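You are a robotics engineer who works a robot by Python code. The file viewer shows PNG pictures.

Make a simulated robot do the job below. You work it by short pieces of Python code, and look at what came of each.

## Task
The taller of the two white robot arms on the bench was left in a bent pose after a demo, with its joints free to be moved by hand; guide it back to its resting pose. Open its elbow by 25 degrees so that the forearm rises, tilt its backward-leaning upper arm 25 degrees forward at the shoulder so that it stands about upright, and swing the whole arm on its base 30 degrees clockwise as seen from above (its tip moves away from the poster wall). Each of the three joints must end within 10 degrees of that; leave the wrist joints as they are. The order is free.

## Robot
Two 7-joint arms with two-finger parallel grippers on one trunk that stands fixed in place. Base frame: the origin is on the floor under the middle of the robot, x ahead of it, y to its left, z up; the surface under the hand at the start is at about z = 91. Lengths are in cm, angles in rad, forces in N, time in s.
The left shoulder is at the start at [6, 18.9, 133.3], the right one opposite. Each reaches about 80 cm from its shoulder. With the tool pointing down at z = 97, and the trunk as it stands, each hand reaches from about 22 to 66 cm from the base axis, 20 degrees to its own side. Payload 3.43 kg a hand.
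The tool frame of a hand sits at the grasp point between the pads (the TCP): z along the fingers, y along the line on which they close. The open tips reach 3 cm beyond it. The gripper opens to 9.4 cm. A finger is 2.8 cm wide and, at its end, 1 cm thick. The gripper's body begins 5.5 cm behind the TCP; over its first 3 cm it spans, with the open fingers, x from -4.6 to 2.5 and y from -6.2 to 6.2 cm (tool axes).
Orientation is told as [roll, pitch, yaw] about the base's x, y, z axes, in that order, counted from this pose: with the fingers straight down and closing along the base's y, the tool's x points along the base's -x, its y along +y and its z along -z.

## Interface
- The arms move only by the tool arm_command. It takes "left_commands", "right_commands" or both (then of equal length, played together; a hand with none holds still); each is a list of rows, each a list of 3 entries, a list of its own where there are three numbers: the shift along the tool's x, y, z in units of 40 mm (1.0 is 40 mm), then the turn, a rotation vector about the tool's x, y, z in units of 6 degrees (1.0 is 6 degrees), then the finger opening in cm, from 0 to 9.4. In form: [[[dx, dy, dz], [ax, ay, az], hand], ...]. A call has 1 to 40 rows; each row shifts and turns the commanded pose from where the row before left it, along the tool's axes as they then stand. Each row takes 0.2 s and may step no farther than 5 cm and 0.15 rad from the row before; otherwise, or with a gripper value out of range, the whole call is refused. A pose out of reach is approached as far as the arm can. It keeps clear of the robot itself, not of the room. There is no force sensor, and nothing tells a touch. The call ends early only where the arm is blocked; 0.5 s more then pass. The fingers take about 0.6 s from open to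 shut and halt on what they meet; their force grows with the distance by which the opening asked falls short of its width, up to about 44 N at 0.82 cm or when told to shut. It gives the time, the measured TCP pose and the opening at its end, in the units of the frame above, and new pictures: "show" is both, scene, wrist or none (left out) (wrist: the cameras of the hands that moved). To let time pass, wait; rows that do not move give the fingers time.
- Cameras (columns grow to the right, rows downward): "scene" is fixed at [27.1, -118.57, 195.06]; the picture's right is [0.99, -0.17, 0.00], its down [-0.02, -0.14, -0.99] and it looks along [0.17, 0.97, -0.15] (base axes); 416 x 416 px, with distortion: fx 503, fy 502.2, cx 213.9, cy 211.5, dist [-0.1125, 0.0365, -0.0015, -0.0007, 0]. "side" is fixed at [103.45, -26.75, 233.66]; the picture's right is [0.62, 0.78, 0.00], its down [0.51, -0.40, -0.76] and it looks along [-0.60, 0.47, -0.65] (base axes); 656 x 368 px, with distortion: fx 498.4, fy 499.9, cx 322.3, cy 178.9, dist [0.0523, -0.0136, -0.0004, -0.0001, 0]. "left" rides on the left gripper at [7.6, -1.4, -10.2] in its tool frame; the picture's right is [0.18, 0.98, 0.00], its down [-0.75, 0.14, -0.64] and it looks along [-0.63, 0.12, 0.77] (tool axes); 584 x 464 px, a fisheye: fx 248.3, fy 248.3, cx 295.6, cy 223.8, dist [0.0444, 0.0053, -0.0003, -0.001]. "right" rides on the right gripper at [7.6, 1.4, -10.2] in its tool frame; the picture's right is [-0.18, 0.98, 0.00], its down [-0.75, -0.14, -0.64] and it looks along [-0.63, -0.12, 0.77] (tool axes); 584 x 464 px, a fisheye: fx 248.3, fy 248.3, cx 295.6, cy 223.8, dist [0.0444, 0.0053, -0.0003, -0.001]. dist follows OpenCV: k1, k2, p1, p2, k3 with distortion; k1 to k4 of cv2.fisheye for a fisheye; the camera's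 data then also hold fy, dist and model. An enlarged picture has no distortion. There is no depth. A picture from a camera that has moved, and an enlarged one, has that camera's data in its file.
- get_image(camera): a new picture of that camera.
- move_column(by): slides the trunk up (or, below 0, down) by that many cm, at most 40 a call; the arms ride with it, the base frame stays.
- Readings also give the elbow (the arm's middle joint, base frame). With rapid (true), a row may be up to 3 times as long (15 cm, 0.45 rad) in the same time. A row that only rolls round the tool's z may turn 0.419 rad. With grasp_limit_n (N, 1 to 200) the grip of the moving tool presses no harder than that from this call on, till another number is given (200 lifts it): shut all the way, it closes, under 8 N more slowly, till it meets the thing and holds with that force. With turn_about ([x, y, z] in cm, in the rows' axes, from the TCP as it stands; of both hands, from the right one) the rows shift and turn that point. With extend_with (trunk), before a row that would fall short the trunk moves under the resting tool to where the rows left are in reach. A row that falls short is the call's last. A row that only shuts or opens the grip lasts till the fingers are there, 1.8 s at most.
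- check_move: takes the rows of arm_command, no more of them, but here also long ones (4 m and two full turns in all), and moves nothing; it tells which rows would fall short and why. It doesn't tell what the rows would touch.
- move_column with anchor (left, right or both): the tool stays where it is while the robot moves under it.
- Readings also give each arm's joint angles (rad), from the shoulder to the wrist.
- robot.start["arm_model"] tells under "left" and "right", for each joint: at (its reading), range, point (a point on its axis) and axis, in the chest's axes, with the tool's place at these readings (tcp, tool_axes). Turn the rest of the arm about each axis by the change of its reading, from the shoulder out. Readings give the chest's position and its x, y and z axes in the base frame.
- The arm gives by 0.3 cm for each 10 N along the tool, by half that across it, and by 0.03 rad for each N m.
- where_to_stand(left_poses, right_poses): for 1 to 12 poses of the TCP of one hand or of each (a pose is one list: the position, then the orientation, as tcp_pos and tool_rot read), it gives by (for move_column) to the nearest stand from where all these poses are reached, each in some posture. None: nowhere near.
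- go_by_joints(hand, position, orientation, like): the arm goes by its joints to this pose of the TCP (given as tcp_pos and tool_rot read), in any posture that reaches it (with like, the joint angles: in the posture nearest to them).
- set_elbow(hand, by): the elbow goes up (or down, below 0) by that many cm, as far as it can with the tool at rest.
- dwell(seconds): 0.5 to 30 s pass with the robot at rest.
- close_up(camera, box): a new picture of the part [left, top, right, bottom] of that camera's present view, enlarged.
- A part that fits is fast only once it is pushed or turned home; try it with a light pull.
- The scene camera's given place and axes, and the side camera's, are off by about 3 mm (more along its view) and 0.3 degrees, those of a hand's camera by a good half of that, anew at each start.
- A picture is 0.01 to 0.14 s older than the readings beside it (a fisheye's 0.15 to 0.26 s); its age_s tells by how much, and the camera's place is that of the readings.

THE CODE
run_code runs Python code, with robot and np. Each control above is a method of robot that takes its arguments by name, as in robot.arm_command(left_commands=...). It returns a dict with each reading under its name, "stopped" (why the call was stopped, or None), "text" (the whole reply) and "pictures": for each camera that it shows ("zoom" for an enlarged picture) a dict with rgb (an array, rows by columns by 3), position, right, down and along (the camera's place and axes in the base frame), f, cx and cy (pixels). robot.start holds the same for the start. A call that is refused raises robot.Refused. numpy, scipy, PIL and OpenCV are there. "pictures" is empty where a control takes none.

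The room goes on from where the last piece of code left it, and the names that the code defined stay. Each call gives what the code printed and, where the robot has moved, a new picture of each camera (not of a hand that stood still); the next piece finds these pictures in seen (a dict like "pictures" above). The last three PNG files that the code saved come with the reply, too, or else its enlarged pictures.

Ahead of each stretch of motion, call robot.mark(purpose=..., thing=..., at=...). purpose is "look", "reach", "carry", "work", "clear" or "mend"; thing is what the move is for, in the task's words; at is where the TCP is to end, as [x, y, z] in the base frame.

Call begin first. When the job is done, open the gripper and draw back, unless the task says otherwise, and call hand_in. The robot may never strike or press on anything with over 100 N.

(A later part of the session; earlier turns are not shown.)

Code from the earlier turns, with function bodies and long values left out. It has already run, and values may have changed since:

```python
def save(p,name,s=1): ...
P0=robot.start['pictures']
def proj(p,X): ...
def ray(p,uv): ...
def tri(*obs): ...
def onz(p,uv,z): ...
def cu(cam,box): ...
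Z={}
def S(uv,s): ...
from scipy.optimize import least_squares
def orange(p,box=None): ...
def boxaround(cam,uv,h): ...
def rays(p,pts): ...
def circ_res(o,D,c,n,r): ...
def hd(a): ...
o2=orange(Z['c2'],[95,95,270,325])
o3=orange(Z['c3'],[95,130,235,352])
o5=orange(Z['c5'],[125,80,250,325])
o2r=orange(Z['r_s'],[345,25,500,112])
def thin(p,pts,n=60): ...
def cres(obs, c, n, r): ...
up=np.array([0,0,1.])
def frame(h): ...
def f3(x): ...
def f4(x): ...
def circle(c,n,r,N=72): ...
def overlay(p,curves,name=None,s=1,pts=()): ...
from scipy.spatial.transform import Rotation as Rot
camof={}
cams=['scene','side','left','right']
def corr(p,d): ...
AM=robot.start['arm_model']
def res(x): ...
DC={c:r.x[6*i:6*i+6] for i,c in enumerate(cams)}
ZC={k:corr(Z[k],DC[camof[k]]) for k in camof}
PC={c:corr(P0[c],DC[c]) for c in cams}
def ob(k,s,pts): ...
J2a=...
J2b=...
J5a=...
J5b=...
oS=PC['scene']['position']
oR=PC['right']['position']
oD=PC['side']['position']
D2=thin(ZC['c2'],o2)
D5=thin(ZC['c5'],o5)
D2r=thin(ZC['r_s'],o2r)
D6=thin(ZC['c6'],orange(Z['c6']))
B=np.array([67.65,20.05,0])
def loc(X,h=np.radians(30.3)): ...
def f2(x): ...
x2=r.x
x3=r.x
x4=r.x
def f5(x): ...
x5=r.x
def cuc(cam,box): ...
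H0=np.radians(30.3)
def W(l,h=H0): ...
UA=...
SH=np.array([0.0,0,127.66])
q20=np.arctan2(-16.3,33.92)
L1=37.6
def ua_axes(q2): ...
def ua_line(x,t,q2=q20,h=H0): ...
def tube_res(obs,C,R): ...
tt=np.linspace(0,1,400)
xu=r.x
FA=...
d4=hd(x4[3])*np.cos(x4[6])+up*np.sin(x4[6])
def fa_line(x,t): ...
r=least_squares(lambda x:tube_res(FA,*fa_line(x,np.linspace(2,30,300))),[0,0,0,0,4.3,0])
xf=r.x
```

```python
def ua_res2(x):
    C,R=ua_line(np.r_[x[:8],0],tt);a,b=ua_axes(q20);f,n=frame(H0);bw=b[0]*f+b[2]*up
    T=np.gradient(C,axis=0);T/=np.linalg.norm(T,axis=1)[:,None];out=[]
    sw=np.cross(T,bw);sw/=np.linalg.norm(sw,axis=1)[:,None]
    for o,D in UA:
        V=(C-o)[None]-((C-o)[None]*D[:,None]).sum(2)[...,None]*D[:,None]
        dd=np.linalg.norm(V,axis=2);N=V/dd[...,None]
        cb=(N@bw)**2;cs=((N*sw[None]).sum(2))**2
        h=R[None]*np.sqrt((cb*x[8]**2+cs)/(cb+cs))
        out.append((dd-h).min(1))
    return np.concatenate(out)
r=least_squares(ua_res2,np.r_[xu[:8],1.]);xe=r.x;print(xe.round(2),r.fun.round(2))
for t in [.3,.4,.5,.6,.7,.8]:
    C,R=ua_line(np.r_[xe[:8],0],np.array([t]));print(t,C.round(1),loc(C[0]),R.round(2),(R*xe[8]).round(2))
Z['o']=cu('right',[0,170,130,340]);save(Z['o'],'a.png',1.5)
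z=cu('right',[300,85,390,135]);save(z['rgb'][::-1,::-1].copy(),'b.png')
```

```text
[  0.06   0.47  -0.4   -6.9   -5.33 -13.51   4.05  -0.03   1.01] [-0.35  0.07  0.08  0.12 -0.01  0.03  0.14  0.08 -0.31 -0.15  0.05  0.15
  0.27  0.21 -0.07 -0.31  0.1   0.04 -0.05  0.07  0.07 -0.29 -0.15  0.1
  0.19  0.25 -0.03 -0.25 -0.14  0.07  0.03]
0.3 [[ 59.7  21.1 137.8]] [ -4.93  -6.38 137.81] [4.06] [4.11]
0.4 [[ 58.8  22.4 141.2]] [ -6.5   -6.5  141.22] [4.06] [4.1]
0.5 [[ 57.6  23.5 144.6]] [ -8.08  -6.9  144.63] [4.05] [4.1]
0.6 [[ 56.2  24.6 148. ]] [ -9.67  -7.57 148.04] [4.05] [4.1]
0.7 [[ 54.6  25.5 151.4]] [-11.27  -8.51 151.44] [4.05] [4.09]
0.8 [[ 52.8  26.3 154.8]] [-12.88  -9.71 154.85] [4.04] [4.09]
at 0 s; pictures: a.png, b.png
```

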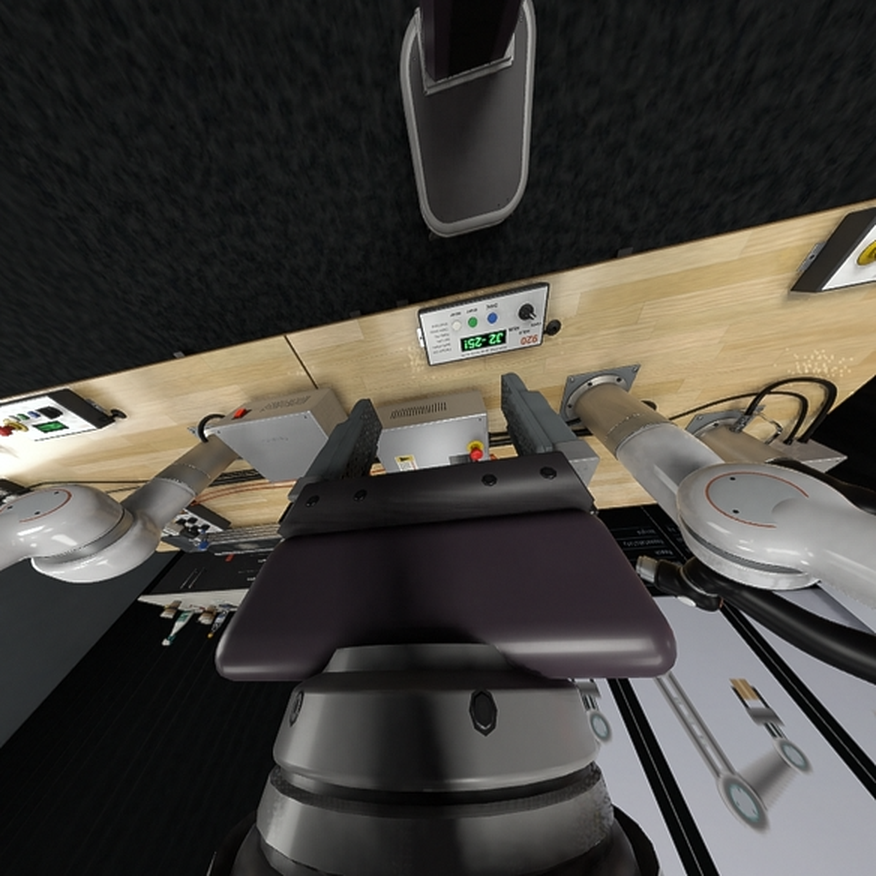

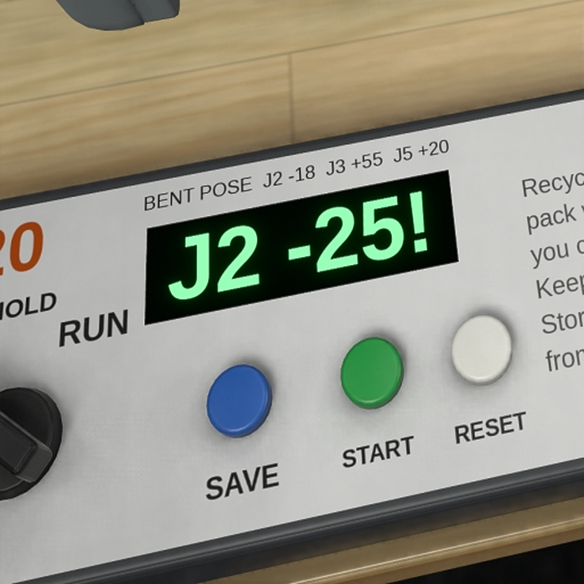

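```python
n5=hd(x5[3])*np.cos(x5[8])+up*np.sin(x5[8])
def onplane(p,uv,P,n):
    o,d=ray(p,uv);return o+d*((P-o)@n)/(d@n)
for off in [4,5,6]:
    P=x5[:3]+n5*(x5[5]+off); print(off,onplane(ZC['sc_w'],S((640,580),2),P,n5).round(1),onplane(ZC['w5'],S((765,243),2),P,n5).round(1),onplane(ZC['sc_w'],S((495,85),2),P,n5).round(1))
def rotabout(p,ax,ang):
    T=np.eye(4);R=Rot.from_rotvec(np.array(ax)*ang).as_matrix();T[:3,:3]=R;T[:3,3]=p-R@p;return T
def ap(T,X): return np.array(X)@T[:3,:3].T+T[:3,3]
f0,n0=frame(H0);PS=W(SH);PE=W([-16.3,0,161.58])
def links(d1,d2,d3):
    # d1 clockwise, d2 forward, d3 opening, degrees
    T1=rotabout(B,up,-np.radians(d1));T2=T1@rotabout(PS,n0,np.radians(d2));T3=T2@rotabout(PE,n0,-np.radians(d3));return T1,T2,T3
print(ap(links(0,25,0)[1],PE),ap(links(0,0,25)[2],x4[:3]))
def seg(a,b,r,n=8): return np.c_[np.linspace(a,b,n),np.full(n,r)]
P6=x5[:3]+n5*(x5[5]+4.5);FL=onplane(ZC['sc_w'],S((640,580),2),P6,n5)
Cu,Ru=ua_line(np.r_[xe[:8],0],np.linspace(0.05,.95,30));Cf,Rf=fa_line(xf,np.linspace(-8,30,25))
SP=[np.r_[seg(B+up*91,B+up*127,5.8),seg(W([0,-5.5,127.66]),W([0,2,127.66]),6.3)],
    np.r_[np.c_[Cu,Ru],seg(W([-16.3,-10.8,161.58]),W([-16.3,-7,161.58]),5.4,4),seg(W([0,-6,127.66]),W([0,-5,127.66]),6.2,2)],
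    np.r_[np.c_[Cf,Rf],seg(W([-16.3,-6,161.58]),W([-16.3,-1,161.58]),5.3,4),seg(x5[:3]-n5*3,P6,4.7),seg(P6+(P6-FL)*.15,FL+(P6-FL)*.15,4.6),seg(x4[:3]+d4*8,x5[:3]-n5*3,4.4,4)]]
def white(d1,d2,d3):
    return np.vstack([np.c_[ap(T,s[:,:3]),s[:,3]] for T,s in zip(links(d1,d2,d3),SP)])
def show_model(p,d,name,s=2):
    return overlay(p,[circle(q[:3],q[:3]-p['position'],q[3],24) for q in white(*d)[::2]],name,s)
show_model(PC['scene'],(0,0,0),'a.png',2.4);show_model(PC['side'],(0,0,0),'b.png',2)
CH=np.array([0.1,0.0,133.25])
def fk(h,q,full=False):
    m=AM[h];T=np.eye(4);pts=[]
    for i in range(7):
        pts.append(ap(T,m['point'][i])+CH);T=T@rotabout(np.array(m['point'][i]),np.array(m['axis'][i])/np.linalg.norm(m['axis'][i]),q[i]-m['at'][i])
    M=np.eye(4);M[:3,:3]=T[:3,:3]@Rot.from_matrix(np.array(m['tool_axes']).T).as_matrix();M[:3,3]=ap(T,m['tcp'])+CH
    return (M,np.array(pts)) if full else M
R00=np.diag([-1.,1,-1])
def pose(pos,rpy):
    M=np.eye(4);M[:3,:3]=Rot.from_euler('xyz',rpy).as_matrix()@R00;M[:3,3]=pos;return M
def rpy(M): return Rot.from_matrix(M[:3,:3]@R00.T).as_euler('xyz')
def cur(rd,h): return pose(rd[h+'_tcp_pos'],rd[h+'_tool_rot'])
def ik(h,M,q0):
    rg=np.array(AM[h]['range']);q0=np.clip(q0,rg[:,0]+1e-4,rg[:,1]-1e-4)
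    def e(q):
        T=fk(h,q);return np.r_[T[:3,3]-M[:3,3],20*Rot.from_matrix(T[:3,:3]@M[:3,:3].T).as_rotvec(),0.05*(q-q0)]
    r=least_squares(e,q0,bounds=(rg[:,0],rg[:,1]));return r.x,np.linalg.norm(r.fun[:6])
def handpts(op):
    P=[]
    for sg in(-1,1):
        for z in np.linspace(-5.5,3,9):
            for x in(-1.4,1.4):
                for y in (0,1.0+(3-z)*.08): P.append([x*(1 if z<2.5 else .7),sg*(op/2+y),z,0])
    for x in np.linspace(-4.6,2.5,4):
        for y in np.linspace(-6.2,6.2,7):
            for z in(-5.5,-8.5,-11): P.append([x,y,z,0])
    P+= [[8.5,0,-11,3],[0,0,-14,4.5],[0,0,-17,4]]
    return np.array(P,float)
def body(h,q,op):
    M,p=fk(h,q,True);H=handpts(op)
    return np.r_[np.c_[ap(M,H[:,:3]),H[:,3]],seg(p[5],p[4],4.5),seg(p[4],p[3],5),seg(p[3],p[2],5.5)]
def gap(A,Bb): return (np.linalg.norm(A[:,None,:3]-Bb[None,:,:3],axis=2)-A[:,None,3]-Bb[None,:,3]).min()
qL0=np.array(robot.start['left_joint angles']);qR0=np.array(robot.start['right_joint angles'])
print(fk('left',qL0).round(2))
for d in [(0,0,0),(30,0,0),(30,12,0),(30,25,0),(33,28,0),(30,25,25)]: print(d,gap(body('right',qR0,9.4),white(*d)).round(1),ap(links(*d)[2],FL).round(1))
tg=.72
Cg=ua_line(np.r_[xe[:8],0],np.array([tg-.01,tg,tg+.01]))[0];Tg=Cg[2]-Cg[0];Tg/=np.linalg.norm(Tg)
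a_,b_=ua_axes(q20);bw=b_[0]*f0+b_[2]*up
xg=-Tg;yg=-(bw-(bw@Tg)*Tg);yg/=np.linalg.norm(yg);zg=np.cross(xg,yg)
if zg@n0<0: yg=-yg;zg=-zg
G=np.eye(4);G[:3,:3]=np.c_[xg,yg,zg];G[:3,3]=Cg[1];print(G.round(2))
def sh(M,v):
    N=M.copy();N[:3,3]+=M[:3,:3]@np.array(v,float);return N
for back in [12,10,5,0]:
    q,e=ik('left',sh(G,[0,0,-back]),np.array([-.2,.1,-.1,2.2,-.7,-1,.3]));print(back,q.round(2),round(e,3),gap(body('left',q,9.4),white(0,0,0)).round(2))
```

```text
4 [ 70.2 -13.2 173. ] [ 67.4  -8.  185.9] [ 67.4  -8.2 186.2]
5 [ 71.  -11.4 172.6] [ 68.4  -8.5 187.2] [ 68.1  -6.3 186.1]
6 [ 71.7  -9.6 172.2] [ 69.3  -9.  188.4] [ 68.8  -4.5 185.9]
[ 67.42921594  20.42782663 165.2906378 ] [ 57.58245561  11.53591021 185.28743121]
[[ -1.     0.     0.    39.29]
 [  0.     1.    -0.    18.86]
 [ -0.    -0.    -1.   130.87]
 [  0.     0.     0.     1.  ]]
(0, 0, 0) 27.5 [ 70.6 -12.3 172.8]
(30, 0, 0) 19.8 [ 54.   -9.4 172.8]
(30, 12, 0) 12.5 [ 54.1 -18.1 165.7]
(30, 25, 0) 7.0 [ 54.1 -25.7 156.1]
(33, 28, 0) 4.2 [ 51.7 -26.4 153.7]
(30, 25, 25) 21.3 [ 54.1 -25.3 176.5]
[[  0.45  -0.46   0.76  54.27]
 [ -0.21   0.78   0.59  25.66]
 [ -0.87  -0.43   0.26 152.13]
 [  0.     0.     0.     1.  ]]
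12 [-0.49  0.15  0.02  2.38  1.07 -1.56 -0.08] 0.0 6.1
10 [-0.42  0.17  0.    2.34  1.02 -1.51 -0.09] 0.0 4.38
5 [-0.28  0.22 -0.03  2.25  0.91 -1.39 -0.11] 0.0 1.06
0 [-0.16  0.29 -0.07  2.12  0.83 -1.28 -0.12] 0.0 0.67
at 0 s; pictures: a.png, b.png
```

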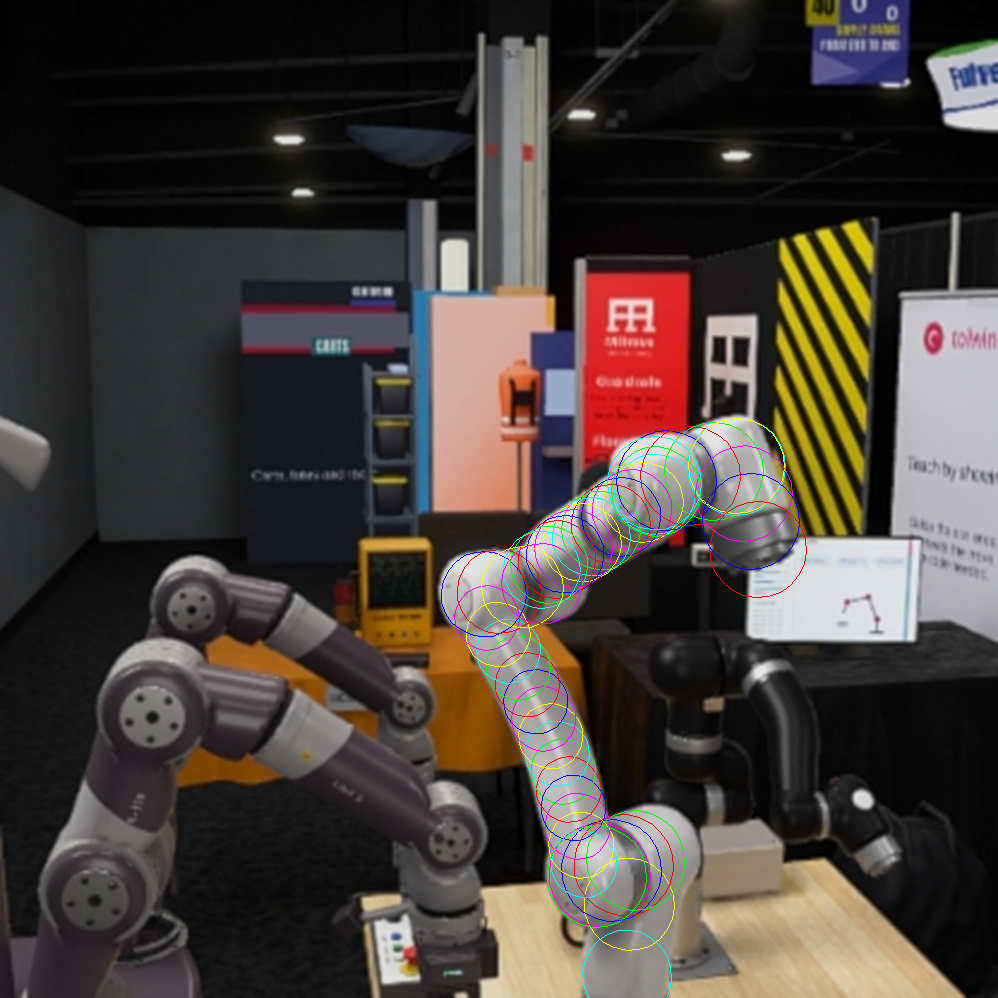

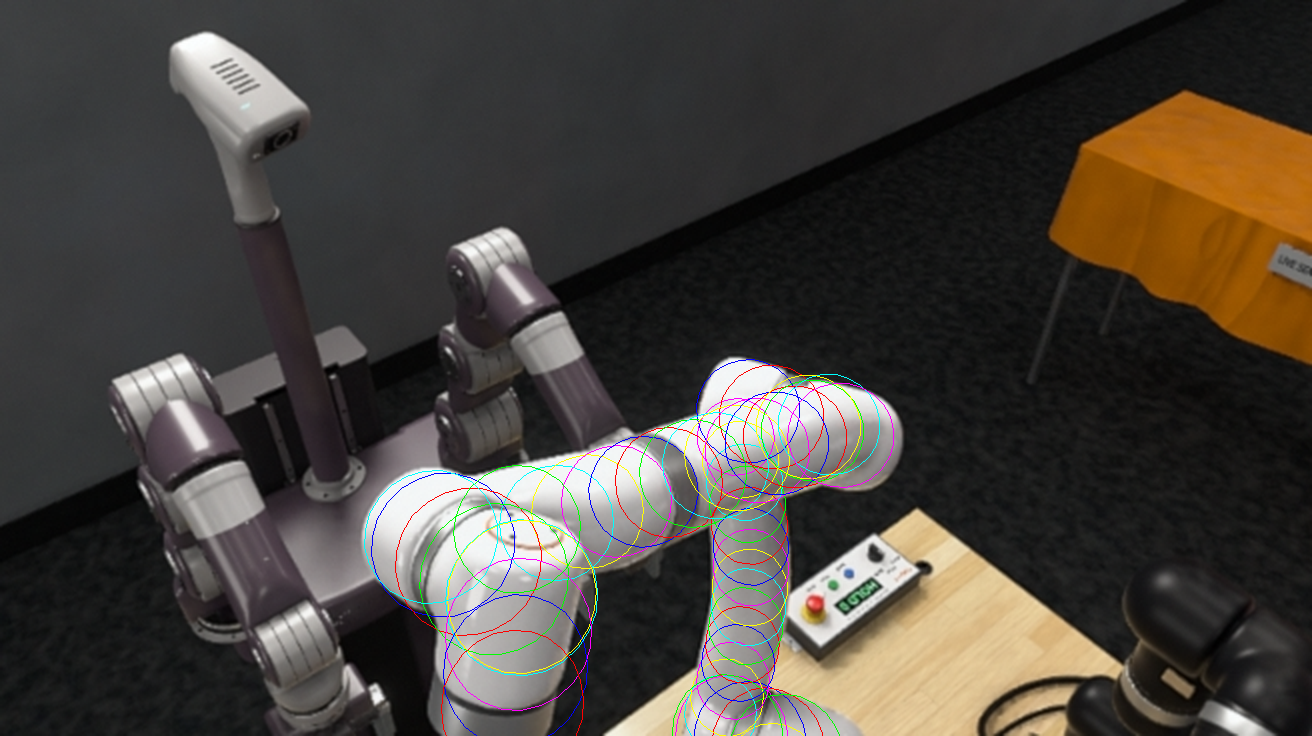

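```python
def rows_from(M0,Ms,ops):
    rows=[];M=M0
    for i,N in enumerate(Ms):
        D=np.linalg.inv(M)@N
        rows.append([(D[:3,3]/4).tolist(),(Rot.from_matrix(D[:3,:3]).as_rotvec()/np.radians(6)).tolist(),float(ops[i] if np.ndim(ops) else ops)]);M=N
    return rows
PG=sh(G,[0,0,-11])
for seed in [[-.4,.1,-.1,2.3,1,-1.5,0],[-.4,-.1,0,2.4,1,-1.5,0],[-.4,.0,.2,2.3,1,-1.5,0]]:
    qp,e=ik('left',PG,np.array(seed));print(qp.round(2),round(e,3))
    print([gap(body('left',qL0+(qp-qL0)*s,9.4),white(0,0,0)).round(1) for s in np.linspace(0,1,11)])
    print([fk('left',qL0+(qp-qL0)*s)[:3,3].round(0).tolist() for s in np.linspace(0,1,6)])
print(robot.check_move(left_commands=rows_from(cur(robot.start,'left'),[PG,G,links(30,0,0)[1]@G,links(30,25,0)[1]@G],9.4))['text'])
```

```text
[-0.45  0.18 -0.02  2.38  1.05 -1.54 -0.08] 0.0
[np.float64(7.0), np.float64(8.5), np.float64(7.2), np.float64(4.7), np.float64(2.8), np.float64(1.6), np.float64(0.9), np.float64(0.7), np.float64(1.2), np.float64(2.7), np.float64(5.2)]
[[39.0, 19.0, 131.0], [47.0, 13.0, 131.0], [52.0, 11.0, 135.0], [54.0, 12.0, 140.0], [52.0, 15.0, 145.0], [46.0, 19.0, 149.0]]
[-0.45  0.12  0.07  2.32  1.05 -1.53 -0.09] 0.0
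[np.float64(7.0), np.float64(8.5), np.float64(7.2), np.float64(4.7), np.float64(2.8), np.float64(1.6), np.float64(0.9), np.float64(0.7), np.float64(1.2), np.float64(2.7), np.float64(5.2)]
[[39.0, 19.0, 131.0], [47.0, 13.0, 131.0], [52.0, 11.0, 135.0], [54.0, 12.0, 140.0], [52.0, 15.0, 145.0], [46.0, 19.0, 149.0]]
[-0.45  0.06  0.2   2.26  1.05 -1.52 -0.1 ] 0.0
[np.float64(7.0), np.float64(8.5), np.float64(7.1), np.float64(4.6), np.float64(2.7), np.float64(1.6), np.float64(0.9), np.float64(0.6), np.float64(1.2), np.float64(2.6), np.float64(5.2)]
[[39.0, 19.0, 131.0], [47.0, 13.0, 131.0], [52.0, 11.0, 135.0], [54.0, 12.0, 140.0], [52.0, 15.0, 145.0], [46.0, 19.0, 149.0]]
left hand would fall short: row 1, 2, 3, 4 (row 1: joint 2, 6 at its end (1 is at the shoulder); short by 4.8 cm and 0.489 rad; another posture of the arm reaches the last pose; with extend_with the robot looks for a place from which the rows are in reach)
at 0 s; pictures: scene, side
```

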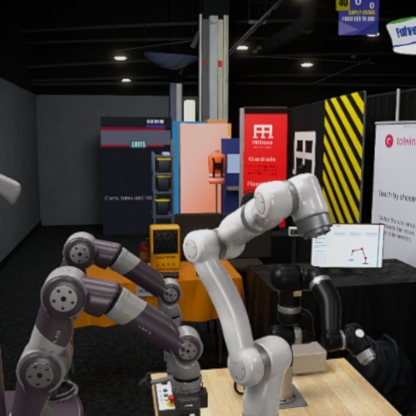

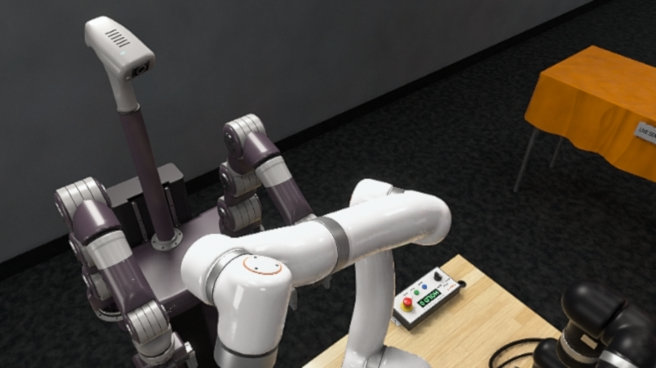

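```python
def smooth(x): x=np.clip(x,0,1);return x*x*(3-2*x)
qp,e=ik('left',PG,np.array([-.4,.1,-.1,2.3,1,-1.5,0]))
def qpath(s):
    q=qL0+(qp-qL0)*s
    w=1-(1-s)**2
    q[:4]=qL0[:4]+(qp[:4]-qL0[:4])*w+np.array([0,-.27,0,.17])*np.sin(np.pi*s)
    q[4]=qp[4]*smooth((s-.42)/.58)
    return q
def resample(fun,dl=2.5,da=.11,ease=True):
    ss=np.linspace(0,1,301);Ms=[fun(s) for s in ss]
    d=[max(np.linalg.norm(b[:3,3]-a[:3,3])/dl,Rot.from_matrix(a[:3,:3].T@b[:3,:3]).magnitude()/da) for a,b in zip(Ms,Ms[1:])]
    c=np.r_[0,np.cumsum(d)];n=int(np.ceil(c[-1]))+(2 if ease else 0)
    w=np.ones(n)
    if ease and n>=4: w[[0,-1]]=.35;w[[1,-2]]=.75
    u=np.cumsum(w)/w.sum()*c[-1];sv=np.interp(u,c,ss);return [fun(s) for s in sv],sv
Ms,sv=resample(lambda s:fk('left',qpath(s)),3,.125)
print(len(Ms))
print([float(gap(body('left',qpath(s),9.4),white(0,0,0)).round(1)) for s in np.linspace(0,1,11)])
print([fk('left',qpath(s))[:3,3].round(0).tolist() for s in np.linspace(0,1,11)])
print([fk('left',qpath(s),True)[1][5].round(0).tolist() for s in np.linspace(0,1,6)])
rowsA=rows_from(cur(robot.start,'left'),Ms,9.4)
c=robot.check_move(left_commands=rowsA+rows_from(Ms[-1],[G,links(15,0,0)[1]@G,links(30,0,0)[1]@G,links(30,12,0)[1]@G,links(30,25,0)[1]@G],9.4));print(c['text'],c.keys())
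```

```text
23
[7.0, 10.3, 11.0, 10.8, 10.6, 11.4, 10.8, 8.0, 5.3, 4.9, 5.2]
[[39.0, 19.0, 131.0], [40.0, 16.0, 131.0], [41.0, 13.0, 132.0], [42.0, 10.0, 134.0], [43.0, 8.0, 137.0], [44.0, 6.0, 139.0], [45.0, 6.0, 143.0], [47.0, 9.0, 145.0], [47.0, 13.0, 146.0], [47.0, 17.0, 147.0], [46.0, 19.0, 149.0]]
[[39.0, 19.0, 151.0], [33.0, 14.0, 151.0], [28.0, 12.0, 150.0], [26.0, 11.0, 148.0], [27.0, 9.0, 146.0], [30.0, 7.0, 144.0]]
every row is in reach dict_keys(['stopped', 'text', 'every row is in reach', 'pictures'])
at 0 s; pictures: scene, side
```

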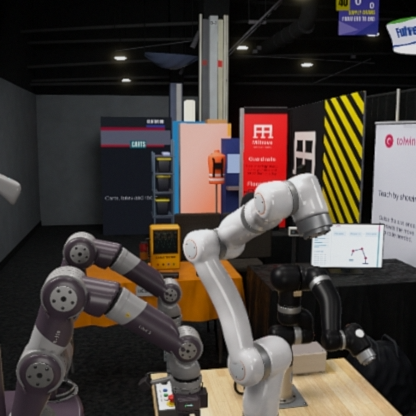

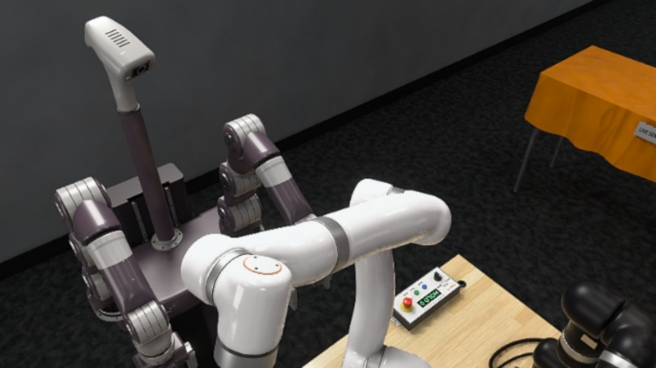

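```python
def qpath(s):
    q=qL0+(qp-qL0)*s
    w=1-(1-s)**2
    q[:4]=qL0[:4]+(qp[:4]-qL0[:4])*w+np.array([0,-.27,0,.17])*np.sin(np.pi*s)
    v=smooth((s-.40)/.60)
    q[4]=qp[4]*v; q[0]=qp[0]*(0.25*s+0.75*v)
    return q
Ms,sv=resample(lambda s:fk('left',qpath(s)),3,.13)
gs=[float(gap(body('left',qpath(s),9.4),white(0,0,0)).round(1)) for s in np.linspace(0,1,21)]
print(len(Ms),gs)
print([fk('left',qpath(s))[:3,3].round(0).tolist() for s in np.linspace(0,1,11)])
rowsA=rows_from(cur(robot.start,'left'),Ms,9.4)
c=robot.check_move(left_commands=rowsA+rows_from(Ms[-1],[G,links(15,0,0)[1]@G,links(30,0,0)[1]@G,links(30,12,0)[1]@G,links(30,25,0)[1]@G],9.4));print(c['text'])
if min(gs)>4 and c['text'].startswith('every row'):
    robot.mark(purpose='reach',thing='upper arm of the taller white robot arm',at=PG[:3,3].round(1).tolist())
    rd=robot.arm_command(left_commands=rowsA);CL=Ms[-1];print(rd['text']);print(np.linalg.inv(PG)@cur(rd,'left'))
```

```text
20 [7.0, 8.4, 9.7, 10.6, 10.7, 10.4, 10.0, 9.2, 7.9, 6.7, 5.6, 4.9, 4.3, 3.9, 3.7, 3.7, 3.9, 4.4, 4.9, 5.2, 5.2]
[[39.0, 19.0, 131.0], [40.0, 18.0, 131.0], [42.0, 18.0, 132.0], [43.0, 18.0, 134.0], [45.0, 17.0, 137.0], [46.0, 16.0, 139.0], [47.0, 15.0, 142.0], [48.0, 16.0, 145.0], [48.0, 17.0, 146.0], [47.0, 19.0, 147.0], [46.0, 19.0, 149.0]]
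every row is in reach
at 0 s; pictures: scene, side
```

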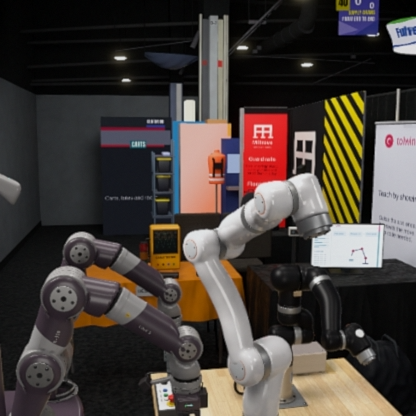

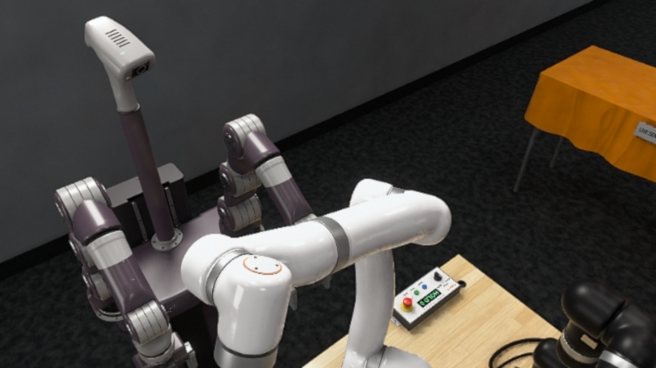

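```python
robot.mark(purpose='reach',thing='upper arm of the taller white robot arm',at=PG[:3,3].round(1).tolist())
rd=robot.arm_command(left_commands=rowsA);CL=Ms[-1];print(rd['text']);print((np.linalg.inv(PG)@cur(rd,'left')).round(3))
```

```text
t: 4.5
left_tcp_pos: [45.78, 19.16, 149.23]
left_tool_rot: [-2.115, -1.048, 2.711]
left_gripper_width: 9.42
left_joint angles: [-0.461, 0.103, 0.089, 2.325, 1.052, -1.532, -0.096]
left_elbow: [13.23, 15.44, 163.82]
right_tcp_pos: [39.45, -18.98, 130.79]
right_tool_rot: [0.003, 0.002, 0.0]
right_gripper_width: 9.39
right_joint angles: [0.0, 0.243, -0.122, 2.059, 0.0, 0.962, 0.0]
right_elbow: [15.3, -19.0, 164.3]
left joints allow a turn about the tool's z of: [2.793, -3.142]
trunk travel left (down, up): [-90.5, 8.5]
chest position: [0.12, 0.08, 133.25]
chest axes: [[1.0, 0.0, -0.001], [0.0, 1.0, 0.0002], [0.001, -0.0002, 1.0]]
[[ 1.     0.001  0.001  0.005]
 [-0.001  1.    -0.     0.059]
 [-0.001  0.     1.    -0.072]
 [ 0.     0.     0.     1.   ]]
at 4 s; pictures: scene, left, side
```

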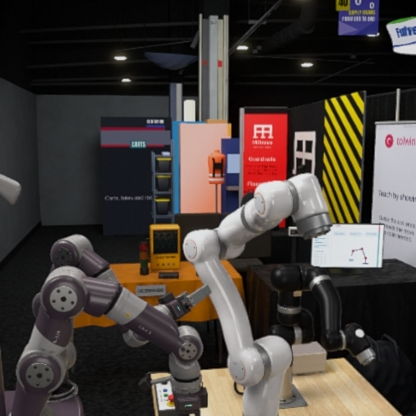

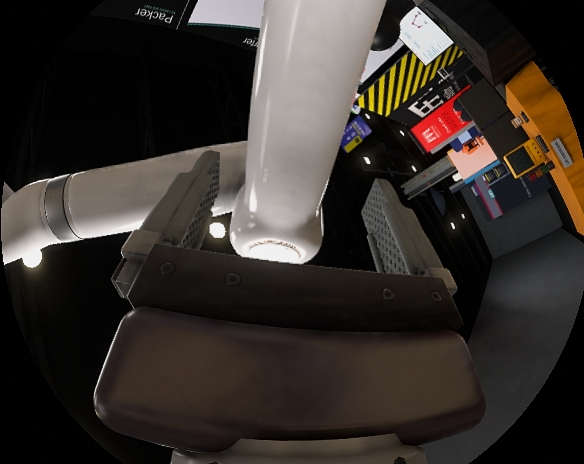

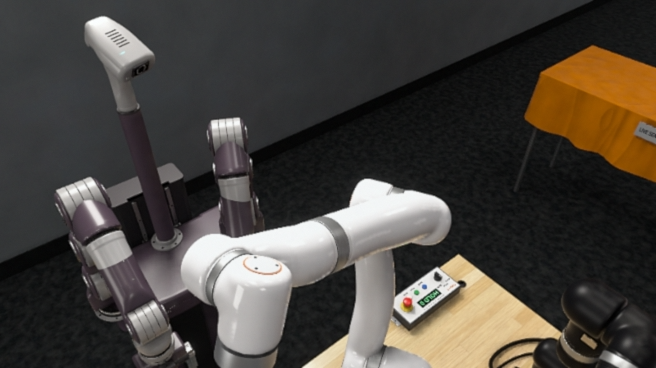

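```python
L1p=seen['left'];ZC['g']=cu('left',[190,0,450,270]);p=ZC['g']
ts=np.linspace(.35,.9,12);C,R=ua_line(np.r_[xe[:8],0],ts)
overlay(p,[C+np.outer(R,G[:3,1]),C-np.outer(R,G[:3,1]),C,circle(x3[:3]-hd(x3[3])*x3[6],hd(x3[3]),x3[7]),circle(G[:3,3],G[:3,0],4.1)],'a.png',1.6)
overlay(L1p,[circle(x4[:3],d4,4.5)],'b.png',2)
z=cu('right',[300,85,390,135]);save(z['rgb'][::-1,::-1].copy(),'c.png',.6)
```

```text
at 4 s; pictures: a.png, b.png, c.png
```

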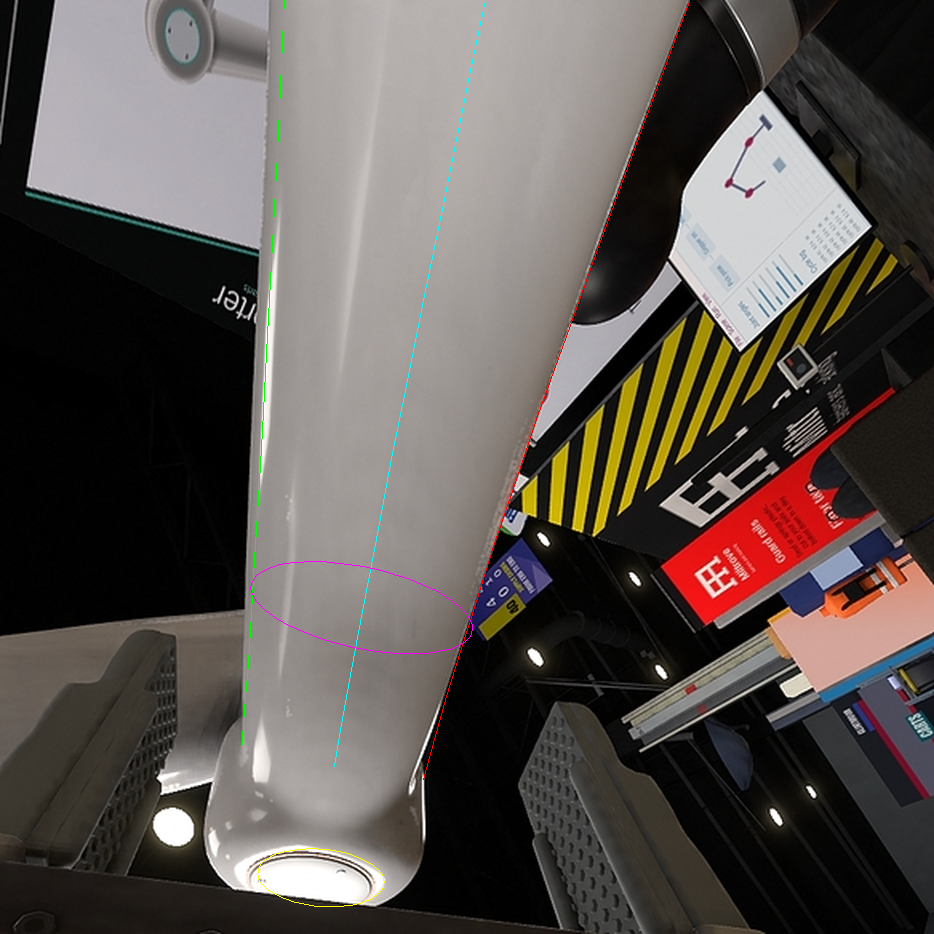

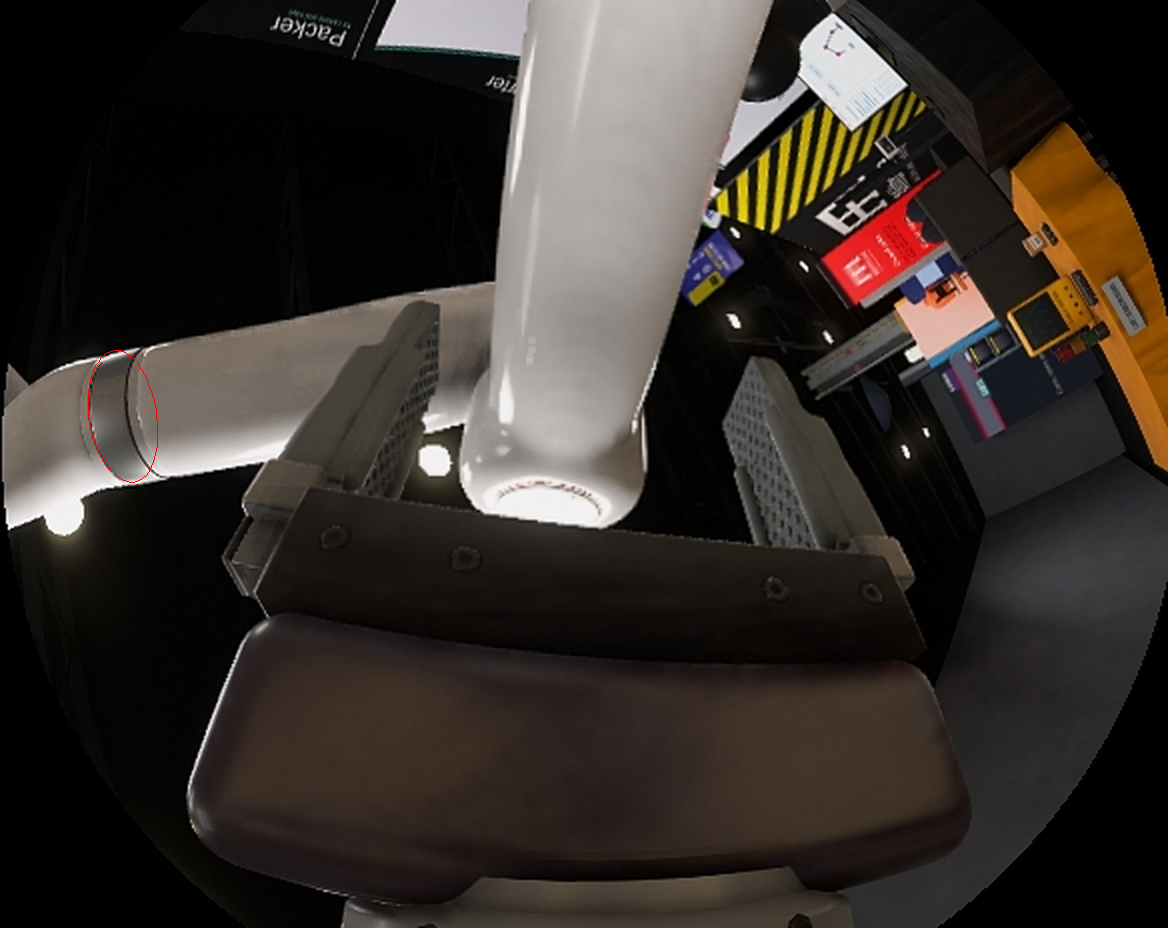

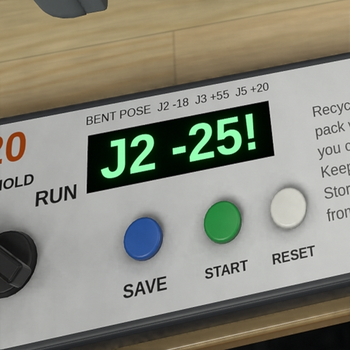

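```python
G1=sh(G,[0,-.15,0.1])
Ms=[sh(G1,[0,0,-b]) for b in [10,8,5.8,3.8,2.1,.8,0]]
robot.mark(purpose='reach',thing='upper arm of the taller white robot arm',at=G1[:3,3].round(1).tolist())
rows=rows_from(CL,Ms,9.4)+[[[0,0,0],[0,0,0],9.4],[[0,0,0],[0,0,0],0]]
rd=robot.arm_command(left_commands=rows);CL=G1;print(rd['text']);E0=np.linalg.inv(CL)@cur(rd,'left');print(E0.round(3))
```

```text
t: 7.2
left_tcp_pos: [54.44, 25.56, 152.22]
left_tool_rot: [-2.126, -1.048, 2.714]
left_gripper_width: 8.64
left_joint angles: [-0.161, 0.232, 0.028, 2.075, 0.824, -1.271, -0.126]
left_elbow: [16.82, 17.25, 163.22]
right_tcp_pos: [39.34, -18.95, 130.84]
right_tool_rot: [0.003, 0.002, 0.0]
right_gripper_width: 9.39
right_joint angles: [0.0, 0.243, -0.122, 2.059, 0.0, 0.962, 0.0]
right_elbow: [15.3, -19.0, 164.3]
left joints allow a turn about the tool's z of: [2.793, -3.142]
trunk travel left (down, up): [-90.5, 8.5]
chest position: [0.09, 0.1, 133.25]
chest axes: [[1.0, 0.0, -0.0008], [0.0, 1.0, 0.0], [0.0008, 0.0, 1.0]]
[[ 1.    -0.    -0.001  0.016]
 [ 0.     1.    -0.009 -0.044]
 [ 0.001  0.009  1.     0.   ]
 [ 0.     0.     0.     1.   ]]
at 7 s; pictures: scene, left, side
```

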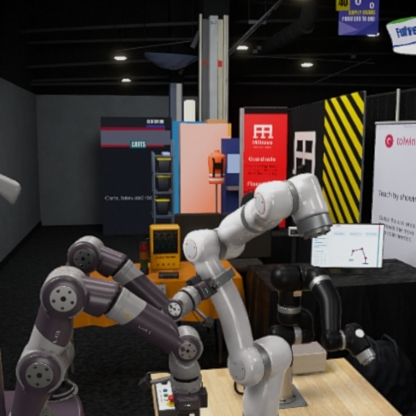

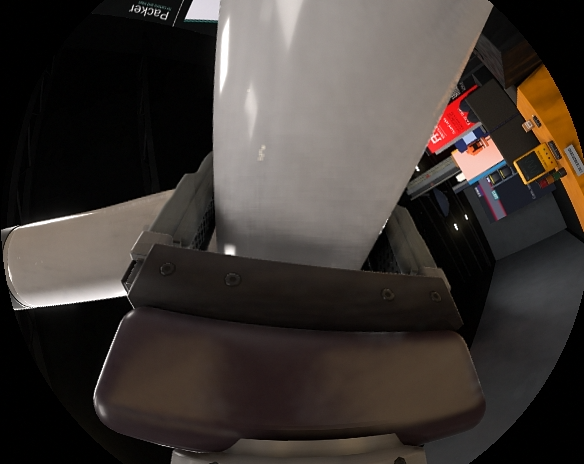

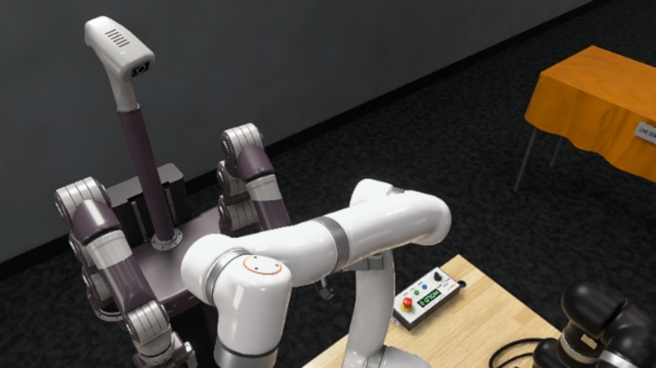

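```python
def f6(x):
    n=np.array([x[3],x[4],1.]);n/=np.linalg.norm(n);return np.r_[cres([(oD,D6)],x[:3],n,x[5]),(x[:3]-np.array([67.4,-8.1,186.0]))*.3]
x6=least_squares(f6,[67.4,-8.1,186,-.1,.3,2.4]).x;n6=np.array([x6[3],x6[4],1.]);n6/=np.linalg.norm(n6)
RINGS=[('scene',1,x2[:3]-hd(x2[3])*x2[6],hd(x2[3]),x2[7]),('scene',1,x3[:3]-hd(x3[3])*x3[6],hd(x3[3]),x3[7]),('scene',2,x5[:3]-n5*x5[6],n5,x5[7]),('side',2,x6[:3],n6,x6[5])]
def measure(d,name='m.png'):
    obs=[];ims=[]
    for cam,li,c,n,r in RINGS:
        T=links(*d)[li];uv=proj(PC[cam],ap(T,c))[0];h=24 if cam=='scene' else 40
        Hh,Ww=PC[cam]['rgb'].shape[:2]
        box=[int(max(0,uv[0]-h)),int(max(0,uv[1]-h)),int(min(Ww,uv[0]+h)),int(min(Hh,uv[1]+h))]
        if box[2]-box[0]<10 or box[3]-box[1]<10: continue
        p=cuc(cam,box);obs.append((p,li,c,n,r))
    return obs
def show_rings(obs,d,name='m.png'):
    ims=[np.array(overlay(p,[ap(links(*d)[li],circle(c,n,r))]).resize((int(416*p['rgb'].shape[1]/p['rgb'].shape[0]),416))) for p,li,c,n,r in obs]
    save(np.hstack(ims),name)
def panel(name='c.png'):
    z=cu('right',[300,85,390,135]);save(z['rgb'][::-1,::-1].copy(),name,.6)
robot.mark(purpose='work',thing='base joint of the taller white robot arm',at=(links(30,0,0)[1]@G1)[:3,3].round(1).tolist())
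Ms=[links(a,0,0)[1]@G1 for a in [.7,2,3.5,5,6.3,7]]
rd=robot.arm_command(left_commands=rows_from(CL,Ms,0));CL=Ms[-1];print(rd['text']);E=np.linalg.inv(CL)@cur(rd,'left');print(E.round(3))
O=measure((7,0,0));show_rings(O,(7,0,0));panel()
```

```text
t: 8.7
left_tcp_pos: [54.89, 26.61, 152.16]
left_tool_rot: [-2.12, -1.054, 2.604]
left_gripper_width: 8.62
left_joint angles: [-0.07, 0.199, 0.038, 2.108, 0.648, -1.176, -0.01]
left_elbow: [15.98, 18.14, 163.53]
right_tcp_pos: [39.41, -19.14, 130.89]
right_tool_rot: [0.005, 0.002, 0.0]
right_gripper_width: 9.39
right_joint angles: [0.0, 0.243, -0.122, 2.059, 0.0, 0.962, 0.0]
right_elbow: [15.3, -19.0, 164.3]
left joints allow a turn about the tool's z of: [2.967, -2.967]
trunk travel left (down, up): [-90.5, 8.5]
chest position: [-0.02, -0.21, 133.2]
chest axes: [[1.0, -0.0001, -0.0002], [0.0001, 1.0, 0.0018], [0.0002, -0.0018, 1.0]]
[[ 1.    -0.008 -0.003  0.068]
 [ 0.008  1.     0.008 -0.334]
 [ 0.003 -0.008  1.    -0.537]
 [ 0.     0.     0.     1.   ]]
at 9 s; pictures: scene, left, side, m.png, c.png
```

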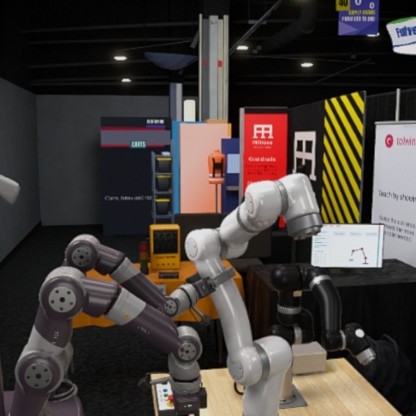

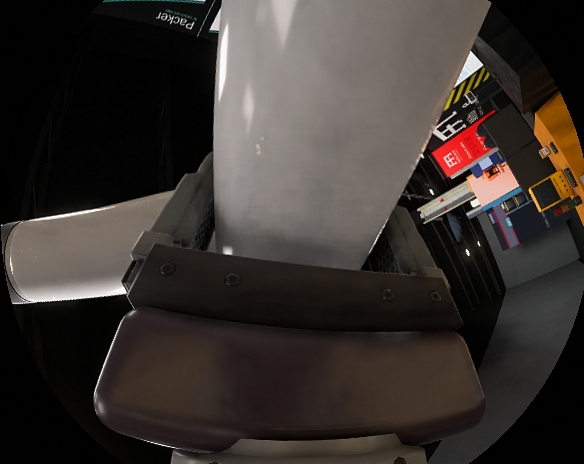

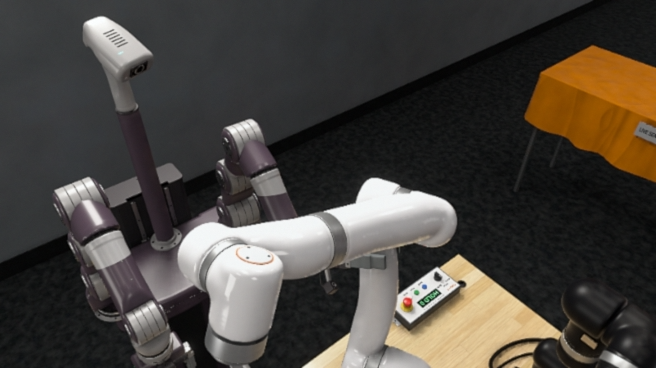

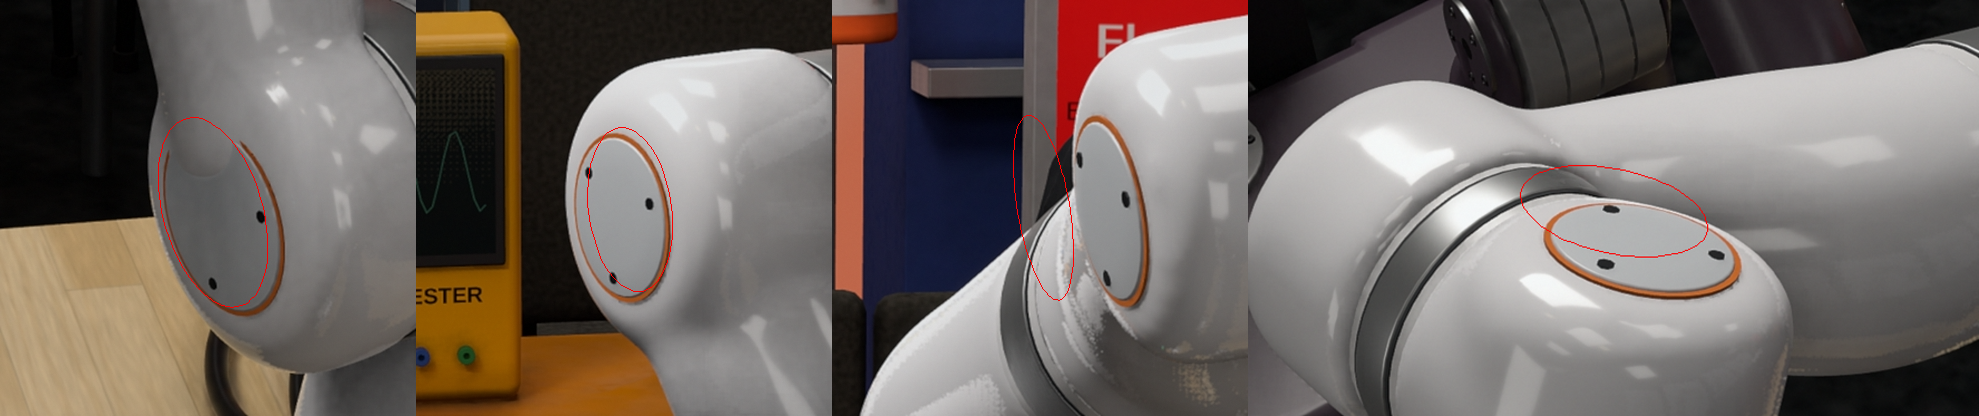

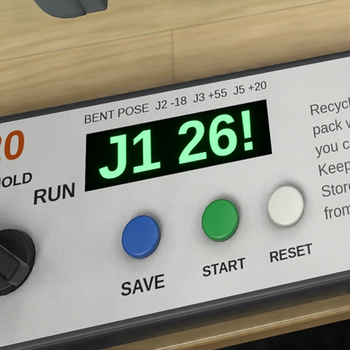

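```python
robot.mark(purpose='work',thing='base joint of the taller white robot arm',at=(links(32.5,0,0)[1]@G1)[:3,3].round(1).tolist())
aa=[7.8,9.5,11.7,14,16.3,18.6,20.9,23.2,25.5,27.8,29.8,31.5,32.5,33]
Ms=[links(a,0,0)[1]@G1 for a in aa]
rd=robot.arm_command(left_commands=rows_from(CL,Ms,0));CL=Ms[-1];print(rd['text']);E=np.linalg.inv(CL)@cur(rd,'left');print(E.round(3))
O=measure((30,0,0));show_rings(O,(30,0,0));panel()
```

```text
t: 11.9
left_tcp_pos: [58.88, 31.25, 152.31]
left_tool_rot: [-2.156, -1.058, 2.141]
left_gripper_width: 8.51
left_joint angles: [0.333, 0.295, 0.038, 1.976, -0.318, -1.044, 0.682]
left_elbow: [18.33, 23.2, 162.51]
right_tcp_pos: [39.11, -19.07, 130.95]
right_tool_rot: [0.002, 0.0, 0.001]
right_gripper_width: 9.39
right_joint angles: [0.0, 0.243, -0.122, 2.059, 0.0, 0.963, 0.0]
right_elbow: [15.3, -19.0, 164.3]
left joints allow a turn about the tool's z of: [3.665, -2.269]
trunk travel left (down, up): [-90.5, 8.5]
chest position: [-0.31, -0.17, 133.33]
chest axes: [[1.0, -0.0001, 0.002], [0.0001, 1.0, 0.0015], [-0.002, -0.0015, 1.0]]
[[ 1.    -0.009  0.004  0.012]
 [ 0.009  0.999 -0.036 -0.667]
 [-0.003  0.036  0.999 -0.691]
 [ 0.     0.     0.     1.   ]]
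at 12 s; pictures: scene, left, side, m.png, c.png
```

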